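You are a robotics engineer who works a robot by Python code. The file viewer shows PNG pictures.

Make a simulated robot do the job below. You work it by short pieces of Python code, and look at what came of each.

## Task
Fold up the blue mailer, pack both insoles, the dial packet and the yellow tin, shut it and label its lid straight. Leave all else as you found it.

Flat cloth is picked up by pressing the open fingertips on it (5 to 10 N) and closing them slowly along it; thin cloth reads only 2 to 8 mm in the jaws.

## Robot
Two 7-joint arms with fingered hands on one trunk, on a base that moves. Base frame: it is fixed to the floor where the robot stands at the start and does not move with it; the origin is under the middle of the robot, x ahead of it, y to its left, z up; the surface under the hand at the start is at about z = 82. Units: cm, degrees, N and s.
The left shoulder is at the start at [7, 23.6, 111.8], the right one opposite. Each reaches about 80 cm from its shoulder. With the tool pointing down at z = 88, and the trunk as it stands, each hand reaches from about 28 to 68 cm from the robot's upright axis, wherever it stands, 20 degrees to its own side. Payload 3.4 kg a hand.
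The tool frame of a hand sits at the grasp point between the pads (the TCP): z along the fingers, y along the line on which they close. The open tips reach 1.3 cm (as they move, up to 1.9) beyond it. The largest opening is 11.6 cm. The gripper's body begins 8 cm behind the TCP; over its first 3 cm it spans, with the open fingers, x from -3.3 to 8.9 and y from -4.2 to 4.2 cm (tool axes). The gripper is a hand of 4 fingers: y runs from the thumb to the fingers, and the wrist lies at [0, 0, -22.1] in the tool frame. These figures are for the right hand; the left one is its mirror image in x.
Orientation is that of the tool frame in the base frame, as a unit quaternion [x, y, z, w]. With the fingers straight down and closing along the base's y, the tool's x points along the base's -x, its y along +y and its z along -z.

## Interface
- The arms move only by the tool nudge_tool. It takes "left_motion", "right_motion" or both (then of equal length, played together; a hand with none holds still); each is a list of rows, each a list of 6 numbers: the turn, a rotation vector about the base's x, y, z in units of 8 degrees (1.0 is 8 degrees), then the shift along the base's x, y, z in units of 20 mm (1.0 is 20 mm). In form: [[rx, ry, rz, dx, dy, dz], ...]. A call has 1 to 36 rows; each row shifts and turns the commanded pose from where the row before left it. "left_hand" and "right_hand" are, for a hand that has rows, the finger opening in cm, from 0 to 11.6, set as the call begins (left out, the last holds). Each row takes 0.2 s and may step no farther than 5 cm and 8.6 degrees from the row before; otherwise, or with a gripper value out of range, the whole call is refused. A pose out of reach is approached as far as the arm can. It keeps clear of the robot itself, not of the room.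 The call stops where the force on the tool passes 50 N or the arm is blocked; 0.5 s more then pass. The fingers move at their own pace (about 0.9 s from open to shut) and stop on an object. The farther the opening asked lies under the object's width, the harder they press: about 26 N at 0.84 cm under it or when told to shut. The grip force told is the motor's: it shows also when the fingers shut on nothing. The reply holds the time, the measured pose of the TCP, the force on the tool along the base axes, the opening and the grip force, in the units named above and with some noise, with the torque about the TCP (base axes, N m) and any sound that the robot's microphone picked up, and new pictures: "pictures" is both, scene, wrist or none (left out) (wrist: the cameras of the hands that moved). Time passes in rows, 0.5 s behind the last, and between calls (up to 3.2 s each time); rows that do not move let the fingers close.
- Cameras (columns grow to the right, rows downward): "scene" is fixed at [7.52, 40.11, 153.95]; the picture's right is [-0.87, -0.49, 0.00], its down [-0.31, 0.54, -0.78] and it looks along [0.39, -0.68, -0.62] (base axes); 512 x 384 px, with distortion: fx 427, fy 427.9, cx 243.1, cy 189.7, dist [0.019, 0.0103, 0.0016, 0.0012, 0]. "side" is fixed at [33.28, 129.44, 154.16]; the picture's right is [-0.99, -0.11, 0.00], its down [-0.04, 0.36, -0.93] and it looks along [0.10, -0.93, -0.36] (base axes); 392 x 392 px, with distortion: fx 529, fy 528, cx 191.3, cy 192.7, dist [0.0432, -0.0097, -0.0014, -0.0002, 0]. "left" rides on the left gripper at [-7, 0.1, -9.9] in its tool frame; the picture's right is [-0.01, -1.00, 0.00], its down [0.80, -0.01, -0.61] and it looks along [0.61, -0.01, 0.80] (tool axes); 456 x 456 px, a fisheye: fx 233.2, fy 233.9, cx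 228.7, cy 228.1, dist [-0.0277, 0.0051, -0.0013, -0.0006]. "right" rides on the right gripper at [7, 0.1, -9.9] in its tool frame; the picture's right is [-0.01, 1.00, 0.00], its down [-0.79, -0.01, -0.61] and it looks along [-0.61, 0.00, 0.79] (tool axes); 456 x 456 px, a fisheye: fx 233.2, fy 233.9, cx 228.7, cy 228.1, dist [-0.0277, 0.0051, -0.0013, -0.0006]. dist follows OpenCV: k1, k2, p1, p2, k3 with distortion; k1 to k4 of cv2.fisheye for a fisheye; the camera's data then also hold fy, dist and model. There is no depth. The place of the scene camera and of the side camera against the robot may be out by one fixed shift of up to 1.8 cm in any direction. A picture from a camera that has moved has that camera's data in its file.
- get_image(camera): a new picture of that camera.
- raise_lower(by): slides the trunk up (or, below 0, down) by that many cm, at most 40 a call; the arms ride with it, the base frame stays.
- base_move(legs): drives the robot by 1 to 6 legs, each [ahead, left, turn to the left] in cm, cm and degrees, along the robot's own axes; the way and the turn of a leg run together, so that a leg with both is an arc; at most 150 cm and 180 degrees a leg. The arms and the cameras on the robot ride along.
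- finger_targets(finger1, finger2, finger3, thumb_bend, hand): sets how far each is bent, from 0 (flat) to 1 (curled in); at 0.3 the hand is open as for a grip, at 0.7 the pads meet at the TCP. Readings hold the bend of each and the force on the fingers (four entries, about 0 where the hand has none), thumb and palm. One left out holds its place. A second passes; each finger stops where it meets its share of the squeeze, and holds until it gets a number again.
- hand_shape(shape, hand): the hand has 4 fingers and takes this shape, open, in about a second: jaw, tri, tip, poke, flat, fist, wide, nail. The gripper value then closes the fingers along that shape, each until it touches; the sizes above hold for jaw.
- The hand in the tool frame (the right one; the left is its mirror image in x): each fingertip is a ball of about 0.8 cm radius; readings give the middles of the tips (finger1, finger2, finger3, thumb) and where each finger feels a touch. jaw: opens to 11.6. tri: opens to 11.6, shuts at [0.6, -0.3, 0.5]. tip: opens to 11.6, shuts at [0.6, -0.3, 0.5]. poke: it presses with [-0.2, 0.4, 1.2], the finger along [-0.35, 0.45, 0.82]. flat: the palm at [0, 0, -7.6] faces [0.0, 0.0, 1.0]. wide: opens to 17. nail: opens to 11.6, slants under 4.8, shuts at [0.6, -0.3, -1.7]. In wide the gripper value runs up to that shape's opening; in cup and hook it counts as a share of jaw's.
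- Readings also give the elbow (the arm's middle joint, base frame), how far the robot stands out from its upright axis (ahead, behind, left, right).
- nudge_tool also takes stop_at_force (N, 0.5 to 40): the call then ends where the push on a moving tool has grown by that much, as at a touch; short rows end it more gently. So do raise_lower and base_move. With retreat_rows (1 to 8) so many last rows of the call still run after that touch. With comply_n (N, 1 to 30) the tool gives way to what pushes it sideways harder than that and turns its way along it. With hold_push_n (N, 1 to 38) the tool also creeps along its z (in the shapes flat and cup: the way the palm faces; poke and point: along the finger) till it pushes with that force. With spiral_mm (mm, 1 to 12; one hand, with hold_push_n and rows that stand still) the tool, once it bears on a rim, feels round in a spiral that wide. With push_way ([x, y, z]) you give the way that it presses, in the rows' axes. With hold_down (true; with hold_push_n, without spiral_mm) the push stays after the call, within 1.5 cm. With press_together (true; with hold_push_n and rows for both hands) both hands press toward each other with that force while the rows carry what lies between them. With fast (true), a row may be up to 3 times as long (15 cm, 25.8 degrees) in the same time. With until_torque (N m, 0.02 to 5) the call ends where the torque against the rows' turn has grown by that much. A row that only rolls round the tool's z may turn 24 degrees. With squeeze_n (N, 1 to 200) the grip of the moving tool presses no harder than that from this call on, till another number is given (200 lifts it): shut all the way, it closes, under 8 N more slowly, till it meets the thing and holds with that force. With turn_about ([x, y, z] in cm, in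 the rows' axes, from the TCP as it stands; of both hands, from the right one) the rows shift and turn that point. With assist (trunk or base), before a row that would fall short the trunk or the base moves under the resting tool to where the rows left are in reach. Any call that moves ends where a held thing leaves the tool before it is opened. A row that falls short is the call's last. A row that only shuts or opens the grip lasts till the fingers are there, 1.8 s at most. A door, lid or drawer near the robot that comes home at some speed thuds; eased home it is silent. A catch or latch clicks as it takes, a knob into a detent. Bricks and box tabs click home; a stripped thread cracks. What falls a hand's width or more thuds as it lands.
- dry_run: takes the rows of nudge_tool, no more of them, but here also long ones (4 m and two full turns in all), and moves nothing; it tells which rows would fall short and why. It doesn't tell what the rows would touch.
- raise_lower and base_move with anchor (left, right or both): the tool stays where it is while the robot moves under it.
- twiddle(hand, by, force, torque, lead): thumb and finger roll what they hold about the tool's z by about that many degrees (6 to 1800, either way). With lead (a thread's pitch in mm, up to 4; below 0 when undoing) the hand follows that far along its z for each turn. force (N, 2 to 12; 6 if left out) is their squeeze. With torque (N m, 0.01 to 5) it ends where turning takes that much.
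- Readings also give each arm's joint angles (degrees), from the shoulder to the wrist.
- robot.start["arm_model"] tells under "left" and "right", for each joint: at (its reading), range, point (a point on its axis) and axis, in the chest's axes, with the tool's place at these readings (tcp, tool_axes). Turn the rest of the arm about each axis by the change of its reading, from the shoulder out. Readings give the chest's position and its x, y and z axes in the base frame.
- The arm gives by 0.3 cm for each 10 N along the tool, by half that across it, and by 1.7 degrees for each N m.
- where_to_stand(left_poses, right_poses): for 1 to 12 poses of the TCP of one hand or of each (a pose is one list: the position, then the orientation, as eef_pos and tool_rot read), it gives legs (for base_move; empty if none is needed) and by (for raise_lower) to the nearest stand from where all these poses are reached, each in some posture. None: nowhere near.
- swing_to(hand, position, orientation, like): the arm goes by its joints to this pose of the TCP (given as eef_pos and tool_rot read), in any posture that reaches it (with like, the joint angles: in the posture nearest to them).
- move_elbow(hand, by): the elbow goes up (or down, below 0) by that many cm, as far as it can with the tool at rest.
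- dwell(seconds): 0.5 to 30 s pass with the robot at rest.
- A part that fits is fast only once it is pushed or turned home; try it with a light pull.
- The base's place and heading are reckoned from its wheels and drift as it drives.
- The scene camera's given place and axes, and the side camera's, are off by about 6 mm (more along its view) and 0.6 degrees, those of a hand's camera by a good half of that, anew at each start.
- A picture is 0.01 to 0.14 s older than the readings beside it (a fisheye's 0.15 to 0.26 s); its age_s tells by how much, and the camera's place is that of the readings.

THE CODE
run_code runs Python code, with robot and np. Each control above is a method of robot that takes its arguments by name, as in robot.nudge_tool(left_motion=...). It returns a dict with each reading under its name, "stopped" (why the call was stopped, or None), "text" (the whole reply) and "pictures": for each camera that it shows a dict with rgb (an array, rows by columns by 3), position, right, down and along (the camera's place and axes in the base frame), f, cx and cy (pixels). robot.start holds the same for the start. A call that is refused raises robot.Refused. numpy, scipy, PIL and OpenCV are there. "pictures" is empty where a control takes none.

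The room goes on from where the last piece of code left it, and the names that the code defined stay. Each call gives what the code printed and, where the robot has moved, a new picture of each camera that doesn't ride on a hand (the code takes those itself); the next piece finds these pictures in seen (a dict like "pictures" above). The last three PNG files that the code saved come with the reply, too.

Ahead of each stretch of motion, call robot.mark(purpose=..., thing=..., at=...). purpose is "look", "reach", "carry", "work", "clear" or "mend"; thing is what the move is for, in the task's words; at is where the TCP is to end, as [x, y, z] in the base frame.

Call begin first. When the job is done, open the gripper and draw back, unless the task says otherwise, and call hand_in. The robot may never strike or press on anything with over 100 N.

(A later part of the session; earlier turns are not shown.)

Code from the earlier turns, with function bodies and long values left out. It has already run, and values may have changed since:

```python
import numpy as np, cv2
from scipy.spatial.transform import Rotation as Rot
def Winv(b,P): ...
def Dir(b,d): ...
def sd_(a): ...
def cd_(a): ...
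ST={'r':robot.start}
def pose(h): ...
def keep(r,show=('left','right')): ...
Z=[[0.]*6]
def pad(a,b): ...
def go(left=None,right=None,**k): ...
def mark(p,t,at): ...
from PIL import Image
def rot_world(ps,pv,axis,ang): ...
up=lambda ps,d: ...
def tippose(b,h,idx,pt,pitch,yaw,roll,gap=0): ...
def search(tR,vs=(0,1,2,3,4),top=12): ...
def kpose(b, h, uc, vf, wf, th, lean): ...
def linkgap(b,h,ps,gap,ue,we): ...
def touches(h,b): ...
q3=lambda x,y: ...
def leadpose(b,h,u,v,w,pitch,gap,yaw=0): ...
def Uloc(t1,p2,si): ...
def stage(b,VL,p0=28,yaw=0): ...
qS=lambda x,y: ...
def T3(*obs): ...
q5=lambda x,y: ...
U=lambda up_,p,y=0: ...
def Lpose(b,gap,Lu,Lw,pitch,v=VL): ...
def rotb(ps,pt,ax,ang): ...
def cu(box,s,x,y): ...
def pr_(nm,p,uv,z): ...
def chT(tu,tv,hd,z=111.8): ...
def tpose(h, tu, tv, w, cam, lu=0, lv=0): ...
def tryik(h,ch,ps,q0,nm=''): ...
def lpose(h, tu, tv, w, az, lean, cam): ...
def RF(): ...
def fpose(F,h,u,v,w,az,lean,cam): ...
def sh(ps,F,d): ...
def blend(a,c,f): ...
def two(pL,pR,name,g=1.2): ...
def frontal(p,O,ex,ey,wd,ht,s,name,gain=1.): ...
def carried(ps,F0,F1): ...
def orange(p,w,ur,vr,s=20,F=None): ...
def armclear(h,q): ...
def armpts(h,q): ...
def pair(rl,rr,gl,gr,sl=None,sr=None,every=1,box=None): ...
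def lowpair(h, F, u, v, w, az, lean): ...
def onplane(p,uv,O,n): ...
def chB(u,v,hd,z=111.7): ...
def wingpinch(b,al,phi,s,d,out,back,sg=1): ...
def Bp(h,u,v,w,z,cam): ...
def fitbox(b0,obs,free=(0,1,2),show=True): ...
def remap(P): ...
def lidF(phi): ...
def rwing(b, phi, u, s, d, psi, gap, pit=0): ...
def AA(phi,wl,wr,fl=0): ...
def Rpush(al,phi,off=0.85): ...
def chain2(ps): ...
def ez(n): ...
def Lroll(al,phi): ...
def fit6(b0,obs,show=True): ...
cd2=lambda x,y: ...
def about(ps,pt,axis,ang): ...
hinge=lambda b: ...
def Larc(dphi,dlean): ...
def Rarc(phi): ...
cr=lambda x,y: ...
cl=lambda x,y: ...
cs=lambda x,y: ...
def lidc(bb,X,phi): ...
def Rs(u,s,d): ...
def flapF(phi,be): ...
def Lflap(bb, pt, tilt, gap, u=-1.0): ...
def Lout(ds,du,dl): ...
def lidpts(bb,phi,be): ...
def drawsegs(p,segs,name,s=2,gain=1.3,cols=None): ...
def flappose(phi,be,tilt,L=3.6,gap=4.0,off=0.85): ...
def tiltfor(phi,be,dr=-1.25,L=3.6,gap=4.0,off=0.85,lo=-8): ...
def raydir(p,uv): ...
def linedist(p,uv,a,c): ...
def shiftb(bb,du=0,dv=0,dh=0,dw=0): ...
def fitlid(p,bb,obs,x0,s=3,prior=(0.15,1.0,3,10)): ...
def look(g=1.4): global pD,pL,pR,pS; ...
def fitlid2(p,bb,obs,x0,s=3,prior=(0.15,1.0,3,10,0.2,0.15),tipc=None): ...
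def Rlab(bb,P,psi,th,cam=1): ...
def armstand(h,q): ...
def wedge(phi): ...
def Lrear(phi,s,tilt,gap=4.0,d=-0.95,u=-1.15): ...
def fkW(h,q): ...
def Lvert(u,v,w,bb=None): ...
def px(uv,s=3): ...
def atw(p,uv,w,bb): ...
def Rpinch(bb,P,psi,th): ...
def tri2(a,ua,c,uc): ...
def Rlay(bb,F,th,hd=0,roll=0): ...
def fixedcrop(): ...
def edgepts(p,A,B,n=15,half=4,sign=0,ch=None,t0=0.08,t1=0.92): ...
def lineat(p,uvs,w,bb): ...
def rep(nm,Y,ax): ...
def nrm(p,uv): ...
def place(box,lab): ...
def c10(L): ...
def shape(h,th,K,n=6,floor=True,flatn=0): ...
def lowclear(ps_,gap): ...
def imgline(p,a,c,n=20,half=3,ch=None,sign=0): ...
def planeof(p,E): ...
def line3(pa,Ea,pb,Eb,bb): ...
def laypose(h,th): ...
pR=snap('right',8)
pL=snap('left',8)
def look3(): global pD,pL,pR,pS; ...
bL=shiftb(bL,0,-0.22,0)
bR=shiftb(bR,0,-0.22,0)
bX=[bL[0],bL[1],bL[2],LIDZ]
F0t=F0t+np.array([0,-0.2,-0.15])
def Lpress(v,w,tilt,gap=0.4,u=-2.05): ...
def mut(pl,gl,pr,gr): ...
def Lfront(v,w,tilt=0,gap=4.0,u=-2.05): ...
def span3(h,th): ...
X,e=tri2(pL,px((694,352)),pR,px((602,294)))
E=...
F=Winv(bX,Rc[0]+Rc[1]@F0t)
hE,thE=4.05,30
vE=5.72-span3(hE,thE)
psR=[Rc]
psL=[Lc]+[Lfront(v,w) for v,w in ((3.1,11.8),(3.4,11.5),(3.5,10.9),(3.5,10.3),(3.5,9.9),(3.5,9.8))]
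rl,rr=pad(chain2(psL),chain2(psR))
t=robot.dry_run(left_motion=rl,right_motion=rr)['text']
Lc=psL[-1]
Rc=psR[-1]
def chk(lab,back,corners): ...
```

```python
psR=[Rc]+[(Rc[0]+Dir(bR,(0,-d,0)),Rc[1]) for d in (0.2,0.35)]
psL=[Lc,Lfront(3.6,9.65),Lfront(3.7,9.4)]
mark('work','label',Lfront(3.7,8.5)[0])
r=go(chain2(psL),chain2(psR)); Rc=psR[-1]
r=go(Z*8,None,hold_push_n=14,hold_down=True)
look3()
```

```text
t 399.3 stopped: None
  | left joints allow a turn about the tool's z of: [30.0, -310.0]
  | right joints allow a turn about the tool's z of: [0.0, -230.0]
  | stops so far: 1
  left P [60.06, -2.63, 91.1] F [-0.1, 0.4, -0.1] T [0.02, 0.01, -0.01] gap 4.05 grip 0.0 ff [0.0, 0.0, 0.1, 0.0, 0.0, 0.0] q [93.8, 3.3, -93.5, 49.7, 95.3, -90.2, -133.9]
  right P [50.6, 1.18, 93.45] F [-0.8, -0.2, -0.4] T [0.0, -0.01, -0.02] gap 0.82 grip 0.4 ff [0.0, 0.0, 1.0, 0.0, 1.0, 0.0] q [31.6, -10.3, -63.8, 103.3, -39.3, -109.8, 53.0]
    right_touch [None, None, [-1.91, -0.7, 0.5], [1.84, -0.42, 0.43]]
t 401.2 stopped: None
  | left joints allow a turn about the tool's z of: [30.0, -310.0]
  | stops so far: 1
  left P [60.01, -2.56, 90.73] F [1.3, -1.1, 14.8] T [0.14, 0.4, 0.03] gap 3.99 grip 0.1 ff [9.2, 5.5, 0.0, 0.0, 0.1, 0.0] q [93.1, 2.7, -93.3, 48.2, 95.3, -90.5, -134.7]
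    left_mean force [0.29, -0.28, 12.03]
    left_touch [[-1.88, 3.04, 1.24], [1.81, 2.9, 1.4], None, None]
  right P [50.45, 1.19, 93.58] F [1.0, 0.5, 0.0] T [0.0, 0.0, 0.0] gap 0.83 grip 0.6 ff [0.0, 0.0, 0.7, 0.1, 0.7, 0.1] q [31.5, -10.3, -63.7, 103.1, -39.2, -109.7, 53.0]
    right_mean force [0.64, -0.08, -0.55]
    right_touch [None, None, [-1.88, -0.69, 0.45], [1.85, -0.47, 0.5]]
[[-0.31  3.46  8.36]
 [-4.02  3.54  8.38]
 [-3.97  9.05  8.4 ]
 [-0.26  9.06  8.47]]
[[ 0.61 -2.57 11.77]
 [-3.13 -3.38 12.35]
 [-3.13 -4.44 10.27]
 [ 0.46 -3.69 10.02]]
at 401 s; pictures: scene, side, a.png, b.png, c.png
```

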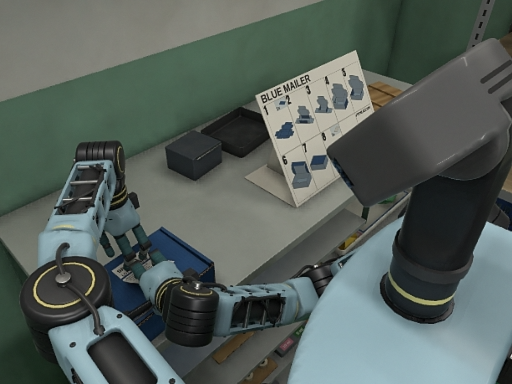

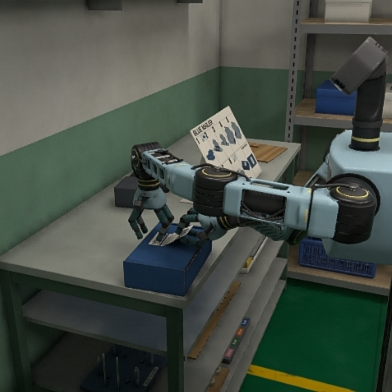

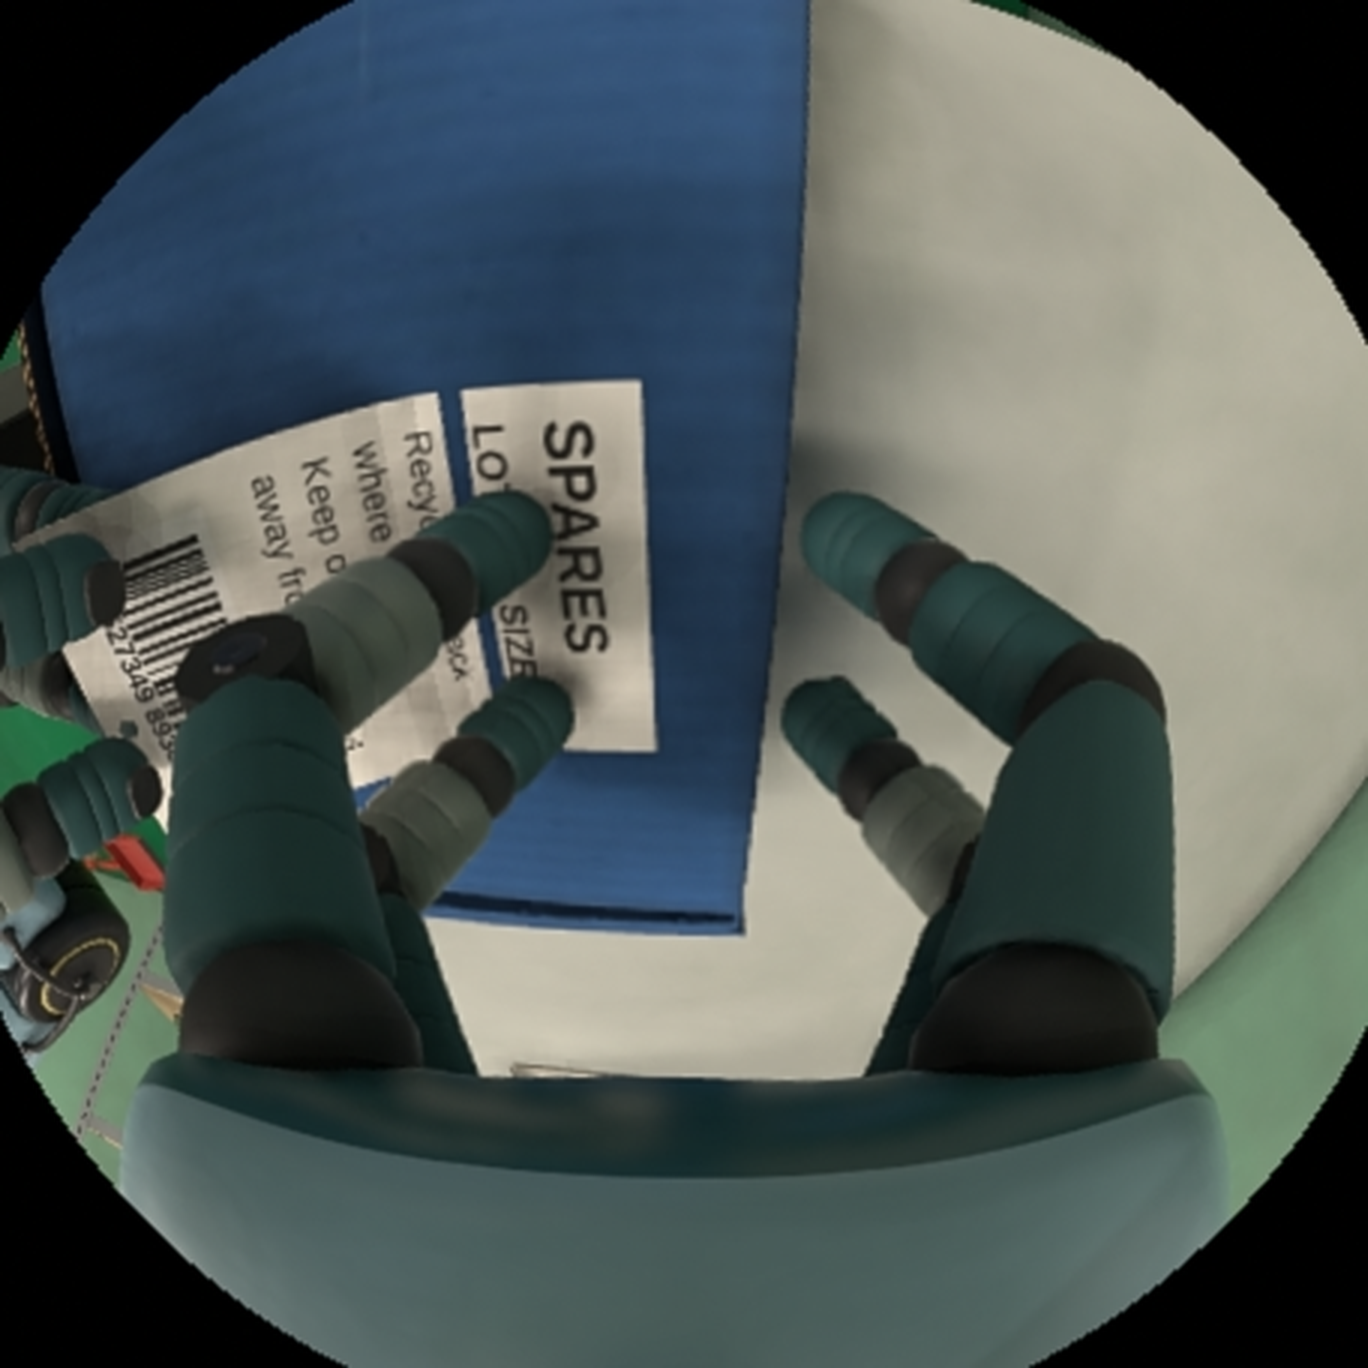

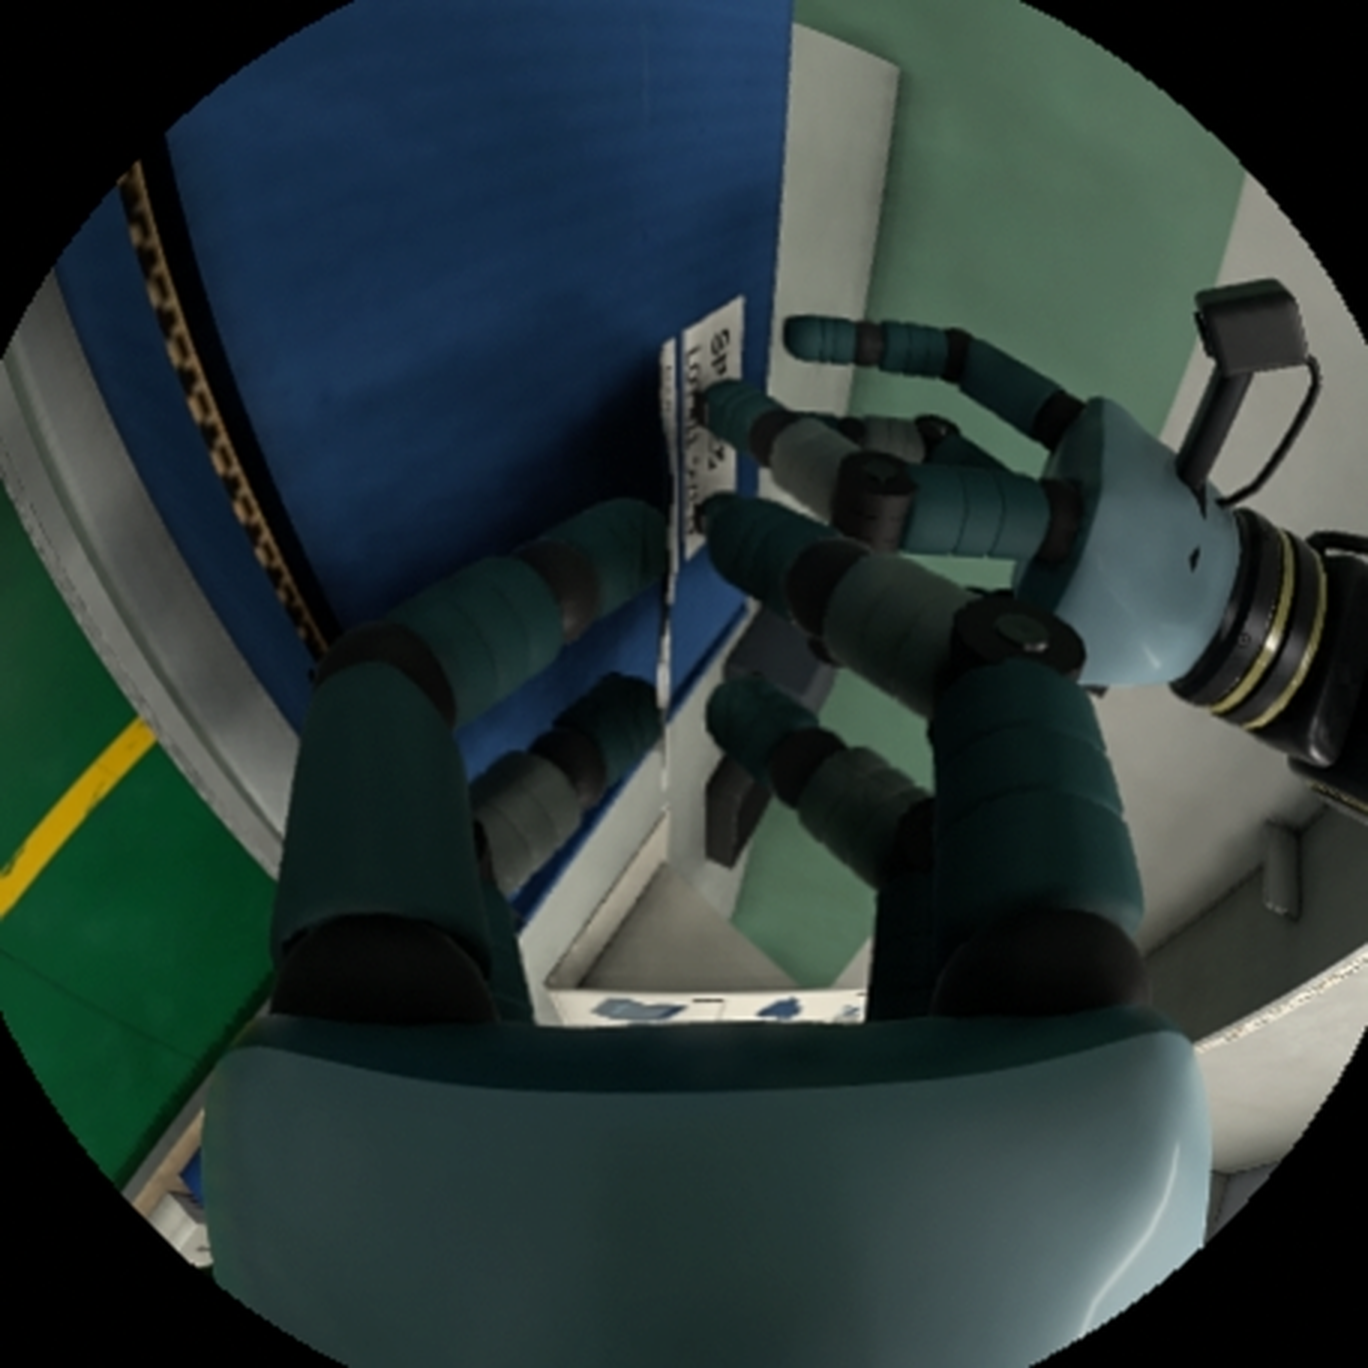

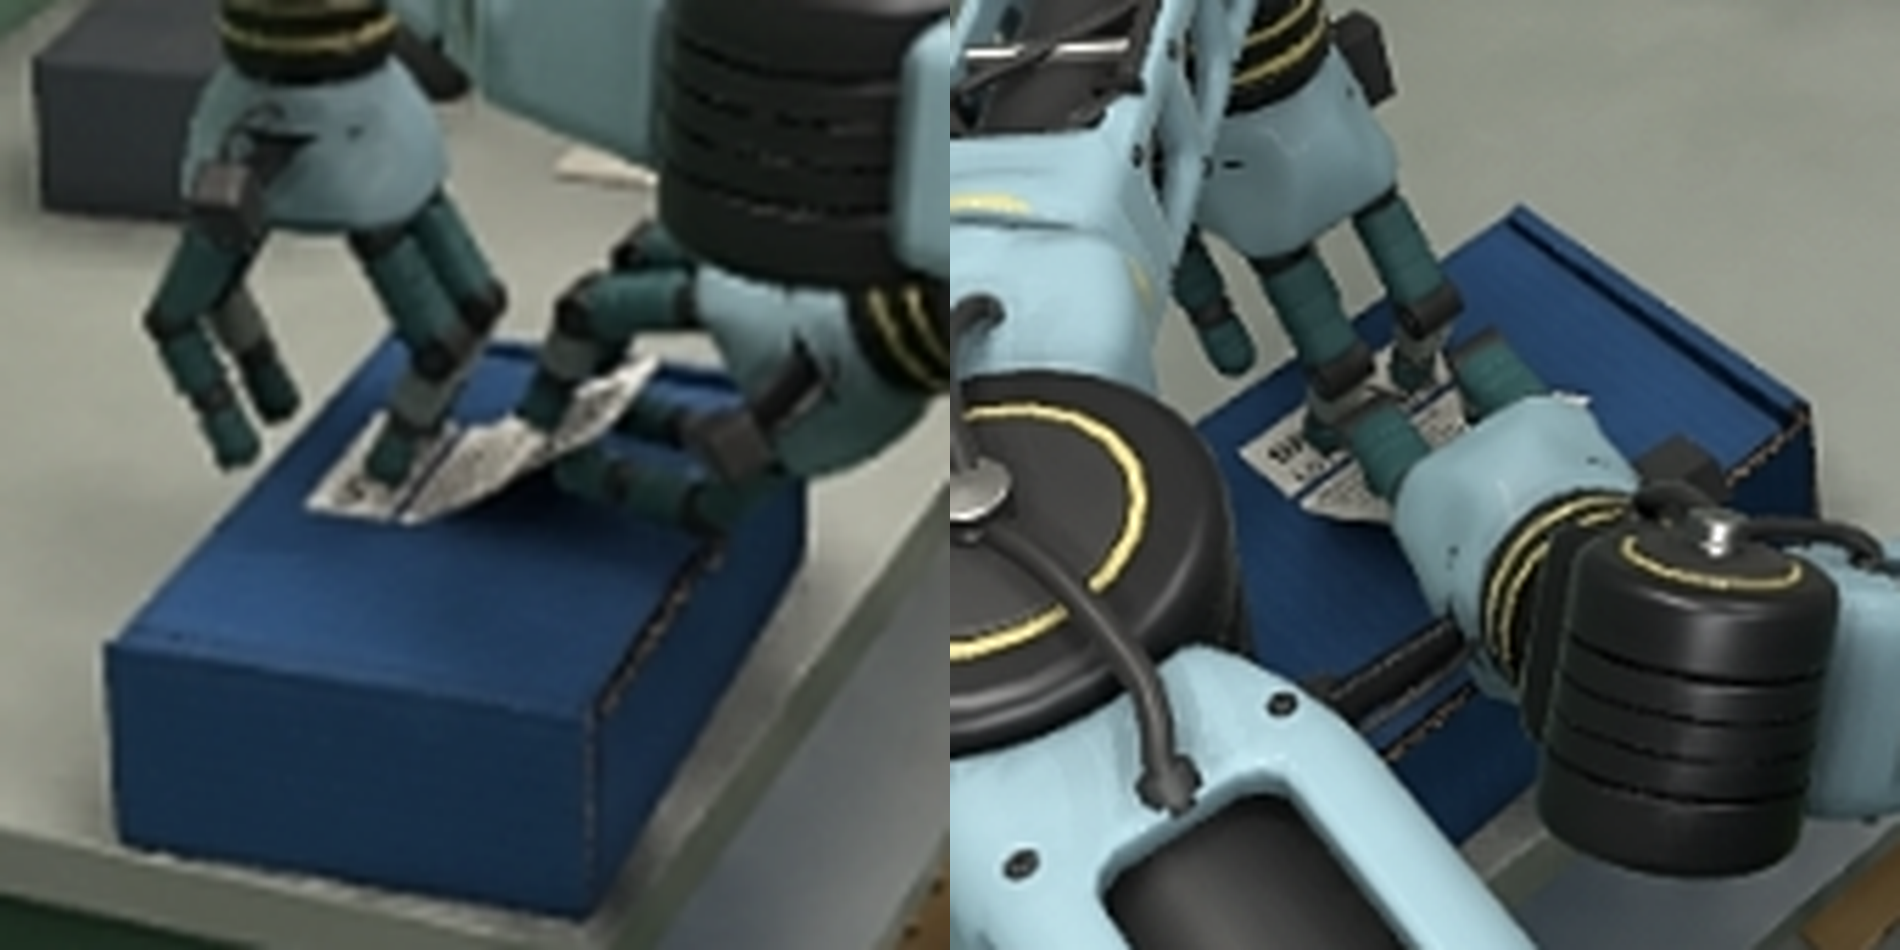

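```python
chk([((642,392),(650,570)),((650,570),(657,738))],[((809,20),(800,270)),((800,270),(782,550)),((782,550),(748,850))],[(641,379),(658,751),(462,389)])
```

```text
label far at0 5.64 slope -1.03 deg rms 0.009 range -5.4..1.7
back at0 7.98 slope 0.19 deg rms 0.010 range -9.0..8.0
[[1.92, 5.6, 7.55], [-5.73, 5.79, 7.55], [1.89, 2.71, 7.55]] angle -1.22 from back 2.30
at 401 s; pictures: none, as the robot has not moved
```

```python
yt=Rc[1][:,1]; print(yt)
dv=Dir(bR,(0,-cd_(14),sd_(14)))
psR=[Rc]+[(Rc[0]+dv*s+yt*y,Rc[1]) for s,y in ((0.2,0.6),(0.7,0.75),(1.4,0.75),(2.2,0.75),(3.0,0.75),(3.6,0.75),(3.9,0.75))]
for ps_ in psR: print('%.2f %s'%lowclear(ps_,2.4),mut(pose('left'),4,ps_,2.4))
rr=chain2(psR); t=robot.dry_run(right_motion=rr)['text']; print(t)
assert 'every row' in t
mark('clear','label',psR[-1][0])
r=go(None,rr,right_hand=2.4,stop_at_force=7)
Rc=psR[-1] if r['stopped'] is None else pose('right')
look3()
```

```text
[ 0.4906885  -0.10083141  0.86548127]
0.22 prox (np.float64(1.64), 'tip', 'prox')
0.79 prox (np.float64(1.66), 'tip', 'prox')
1.07 prox (np.float64(2.09), 'tip', 'prox')
1.43 dist (np.float64(2.75), 'tip', 'prox')
1.71 dist (np.float64(3.51), 'tip', 'prox')
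2.00 dist (np.float64(4.28), 'tip', 'prox')
2.23 dist (np.float64(4.87), 'tip', 'prox')
2.32 dist (np.float64(5.16), 'tip', 'prox')
right hand would fall short: row 6 (row 6: the arm would meet the robot's body; short by 0.5 cm and 0.0 degrees; the last pose is in reach with the trunk moved by -5.0 cm; with assist the robot looks for a place from which the rows are in reach)
right fingertips at the last pose, as now bent (base frame): [[48.8, 3.3, 95.4], [47.2, 0.0, 96.0], [46.1, 0.2, 93.9], [47.7, 3.5, 93.6]]
Traceback (most recent call last):
  File "code311", line 6, in <module>
    assert 'every row' in t
           ^^^^^^^^^^^^^^^^
AssertionError
at 401 s; pictures: scene, side
```

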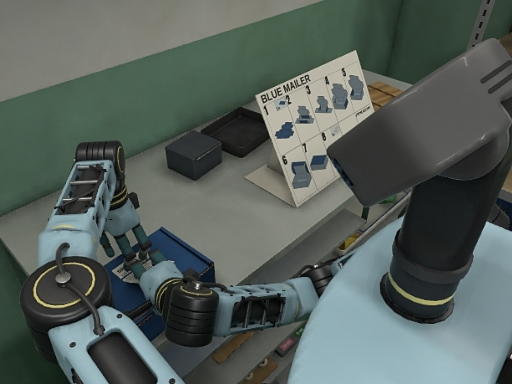

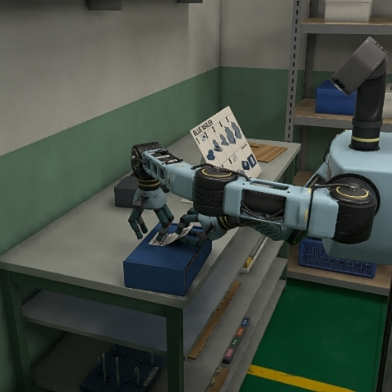

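```python
def wd(s,y,yaw,pit):
    Q=Rot.from_rotvec(np.radians(yaw)*np.array([0,0,1.])).as_matrix()@Rot.from_rotvec(np.radians(pit)*Dir(bR,(1,0,0))).as_matrix()
    return Rc[0]+dv*s+yt*y,Q@Rc[1]
psR=[Rc]+[wd(*a) for a in ((0.2,0.6,0,0),(0.7,0.75,0.7,-0.3),(1.4,0.75,2,-1),(2.2,0.75,4,-2),(3.0,0.75,6.5,-3),(3.6,0.75,8.5,-4),(3.9,0.75,9.5,-4.5))]
for ps_ in psR: print('%.2f %s'%lowclear(ps_,2.4),(Winv(bR,ps_[0]+ps_[1][:,2])-Winv(bR,ps_[0])).round(2))
rr=chain2(psR); t=robot.dry_run(right_motion=rr)['text']; print(t)
assert 'every row' in t
mark('clear','label',psR[-1][0])
r=go(None,rr,right_hand=2.4,stop_at_force=7)
Rc=psR[-1] if r['stopped'] is None else pose('right')
look3()
```

```text
0.22 prox [-0.26  0.84 -0.48]
0.79 prox [-0.26  0.84 -0.48]
1.05 prox [-0.25  0.84 -0.48]
1.36 dist [-0.23  0.85 -0.47]
1.61 dist [-0.2   0.87 -0.45]
1.89 dist [-0.16  0.88 -0.44]
2.12 dist [-0.13  0.9  -0.42]
2.22 dist [-0.12  0.9  -0.41]
every row is in reach
right fingertips at the last pose, as now bent (base frame): [[48.5, 3.6, 95.5], [47.4, 0.0, 96.0], [46.5, 0.0, 93.9], [47.6, 3.5, 93.7]]
t 402.9 stopped: stopped in row 5 (right hand): the force on the tool changed by as much as was asked; the commanded pose now lies on the row's line, as far along as the tool got
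  | right joints allow a turn about the tool's z of: [0.0, -230.0]
  | stops so far: 1
  | stopped in row 5 (right hand): the force on the tool changed by as much as was asked; the commanded pose now lies on the row's line, as far along as the tool got
  left P [59.94, -2.51, 90.88] F [-3.7, 1.3, 13.6] T [0.32, 0.47, 0.02] gap 4.18 grip 0.0 ff [12.9, 0.6, 0.1, 0.0, 0.1, 0.1] q [93.2, 2.6, -93.3, 48.3, 95.3, -90.8, -134.6]
    left_touch [[-1.66, 3.5, 1.44], [1.31, 3.05, 1.25], None, None]
  right P [49.93, 1.29, 94.28] F [2.5, -1.4, 0.2] T [0.03, 0.02, 0.01] gap 1.75 grip 10.0 ff [1.4, 2.0, 0.7, 0.0, 0.5, 0.0] q [31.9, -8.9, -65.0, 106.2, -38.9, -110.0, 52.2]
    right_touch [[1.77, -0.24, -0.16], [-1.85, -0.15, -0.11], [-1.76, -0.38, 0.29], [1.86, -0.45, 0.33]]
[[-0.23  2.96  8.65]
 [-4.03  3.45  8.73]
 [-3.94  8.96  8.52]
 [-0.23  8.98  8.6 ]]
[[ 0.82 -3.87 12.21]
 [-2.99 -4.53 12.86]
 [-3.05 -4.92 11.37]
 [ 0.48 -4.36 10.74]]
at 403 s; pictures: scene, side, a.png, b.png, c.png
```

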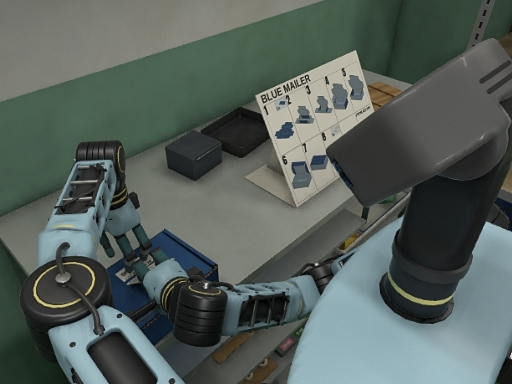

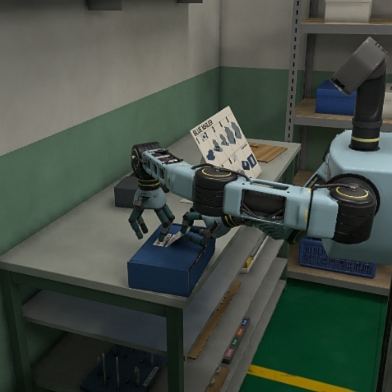

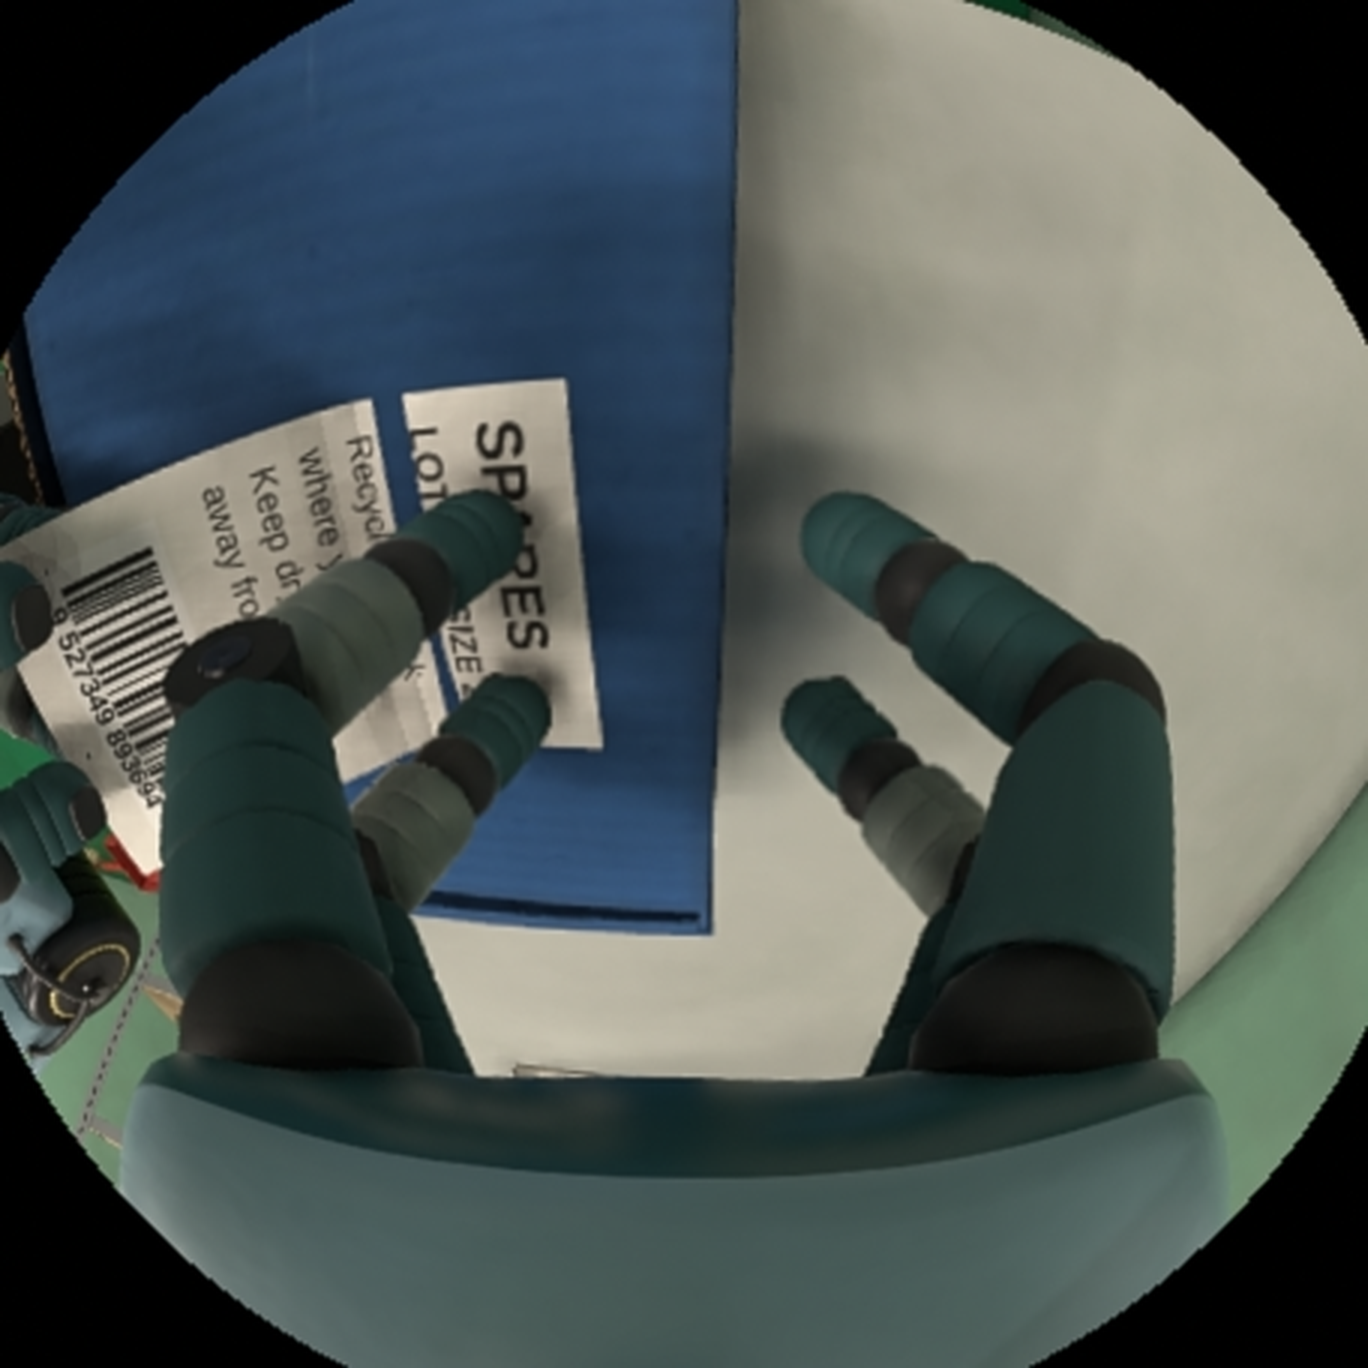

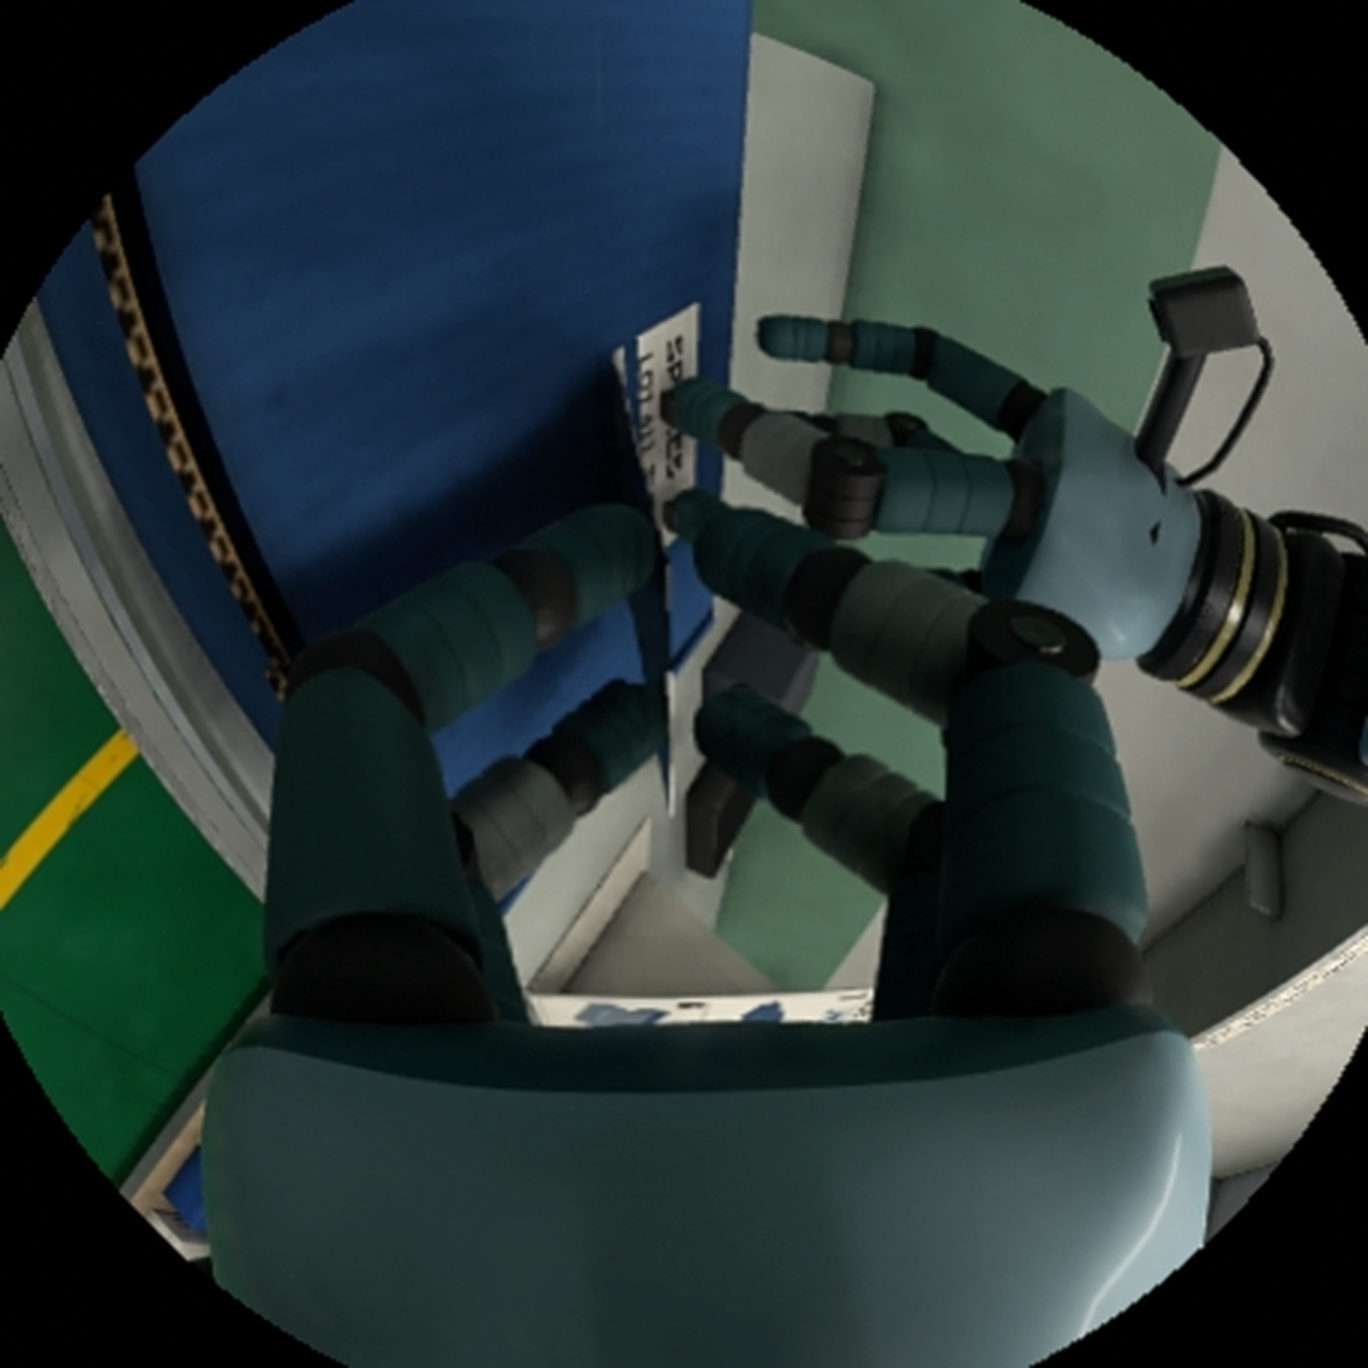

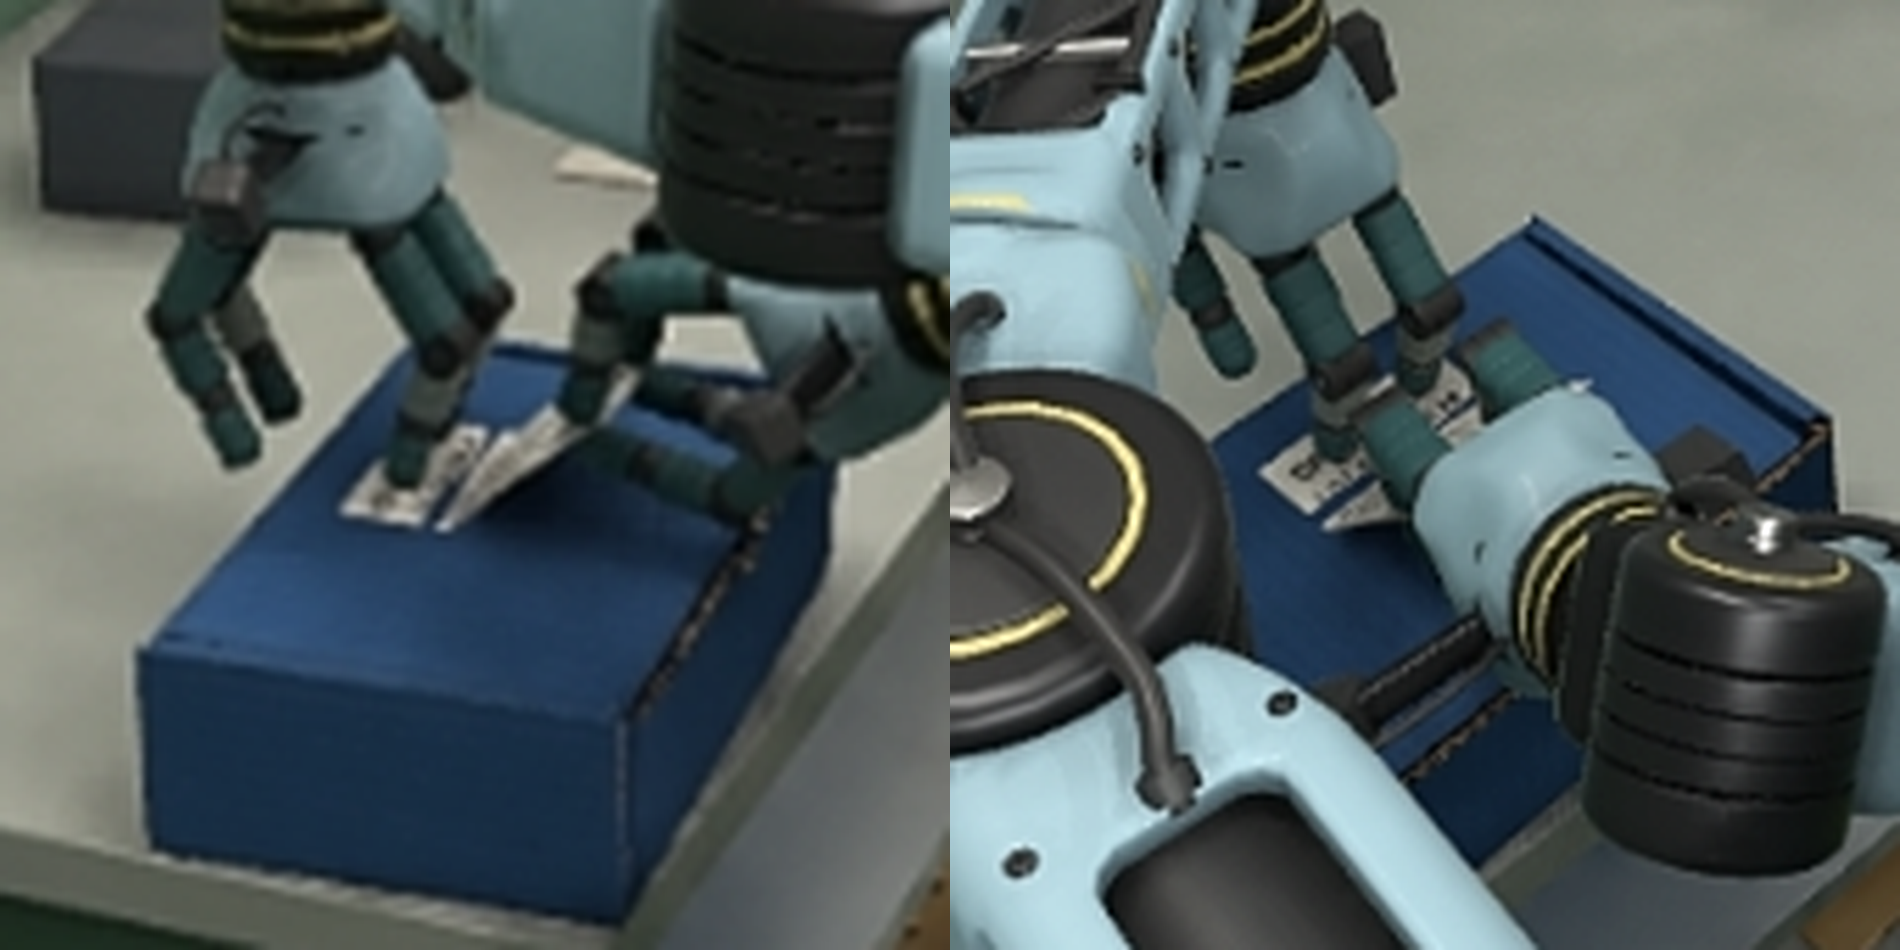

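```python
t=ST['r']['text']; print('\n'.join(l for l in t.split('\n') if l.startswith('right_')))
r=robot.dwell(seconds=0.5); keep(r)
t=ST['r']['text']; print('\n'.join(l for l in t.split('\n') if l.startswith('right_') or l.startswith('left_')))
look3()
Image.fromarray(np.clip(pR['rgb'].astype(float)*3,0,255).astype(np.uint8)).crop((150,85,310,285)).resize((1120,1400),Image.LANCZOS).save('b.png')
```

```text
right_eef_pos: [49.93, 1.29, 94.28]
right_tool_rot: [0.697, 0.496, 0.232, 0.463]
right_force: [2.5, -1.4, 0.2]
right_wrist_torque: [0.03, 0.02, 0.01]
right_finger_gap: 1.75
right_grasp_force: 10.0
right_shape: jaw
right_bend: [0.73, 0.73, 0.69, 0.64]
right_finger forces: [1.4, 2.0, 0.7, 0.0, 0.5, 0.0]
right_fingertips: [[1.99, 0.29, -0.1], [-1.93, 0.44, -0.08], [-1.86, -1.06, 0.29], [1.76, -1.24, 0.24]]
right_touch: [[1.77, -0.24, -0.16], [-1.85, -0.15, -0.11], [-1.76, -0.38, 0.29], [1.86, -0.45, 0.33]]
right_joint angles: [31.9, -8.9, -65.0, 106.2, -38.9, -110.0, 52.2]
right_elbow: [21.04, -13.73, 89.59]
t 403.4 stopped: None
  | stops so far: 1
  left P [59.95, -2.5, 90.9] F [-5.0, 2.0, 12.5] T [0.16, 0.37, 0.01] gap 4.07 grip 0.0 ff [8.2, 4.2, 0.0, 0.0, 0.0, 0.1] q [93.1, 2.7, -93.3, 48.5, 95.3, -90.6, -134.6]
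    left_mean force [-3.9, 2.34, 12.53]
    left_touch [[-1.81, 3.19, 1.41], [1.47, 2.91, 1.24], None, None]
  right P [49.75, 1.27, 94.3] F [1.3, -1.1, 0.1] T [-0.03, 0.02, -0.01] gap 1.3 grip 1.4 ff [0.0, 0.0, 1.0, 0.1, 0.8, 0.1] q [31.9, -9.0, -65.0, 106.2, -38.9, -110.2, 52.1]
    right_mean force [1.83, -0.9, 0.05]
    right_touch [None, None, [-1.81, -0.39, 0.38], [1.8, -0.54, 0.52]]
left_eef_pos: [59.95, -2.5, 90.9]
left_tool_rot: [-0.624, 0.781, 0.009, -0.008]
left_force: [-5.0, 2.0, 12.5]
left_mean force: [-3.9, 2.34, 12.53]
left_still pressing with: 14
left_wrist_torque: [0.16, 0.37, 0.01]
left_finger_gap: 4.07
left_grasp_force: 0.0
left_shape: jaw
left_bend: [0.55, 0.57, 0.56, 0.56]
left_finger forces: [8.2, 4.2, 0.0, 0.0, 0.0, 0.1]
left_fingertips: [[-1.94, 2.98, 0.49], [1.91, 2.72, 0.39], [1.85, -2.79, 0.48], [-1.86, -2.82, 0.4]]
left_touch: [[-1.81, 3.19, 1.41], [1.47, 2.91, 1.24], -, -]
left_joint angles: [93.1, 2.7, -93.3, 48.5, 95.3, -90.6, -134.6]
left_elbow: [41.61, 21.46, 112.63]
right_eef_pos: [49.75, 1.27, 94.3]
right_tool_rot: [0.697, 0.496, 0.232, 0.463]
right_force: [1.3, -1.1, 0.1]
right_mean force: [1.83, -0.9, 0.05]
right_wrist_torque: [-0.03, 0.02, -0.01]
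right_finger_gap: 1.3
right_grasp_force: 1.4
right_shape: jaw
right_bend: [0.72, 0.72, 0.69, 0.65]
right_finger forces: [0.0, 0.0, 1.0, 0.1, 0.8, 0.1]
right_fingertips: [[1.84, 0.54, 0.25], [-1.91, 0.54, 0.21], [-1.89, -1.14, 0.39], [1.74, -1.23, 0.26]]
right_touch: [-, -, [-1.81, -0.39, 0.38], [1.8, -0.54, 0.52]]
right_joint angles: [31.9, -9.0, -65.0, 106.2, -38.9, -110.2, 52.1]
right_elbow: [21.04, -13.73, 89.59]
[[-0.16  3.19  8.67]
 [-4.01  3.46  8.77]
 [-3.93  8.97  8.55]
 [-0.22  8.99  8.62]]
[[ 0.54 -3.65 12.31]
 [-3.09 -4.4  12.83]
 [-3.16 -5.05 11.28]
 [ 0.4  -4.51 10.77]]
at 403 s; pictures: scene, side, a.png, c.png, b.png
```

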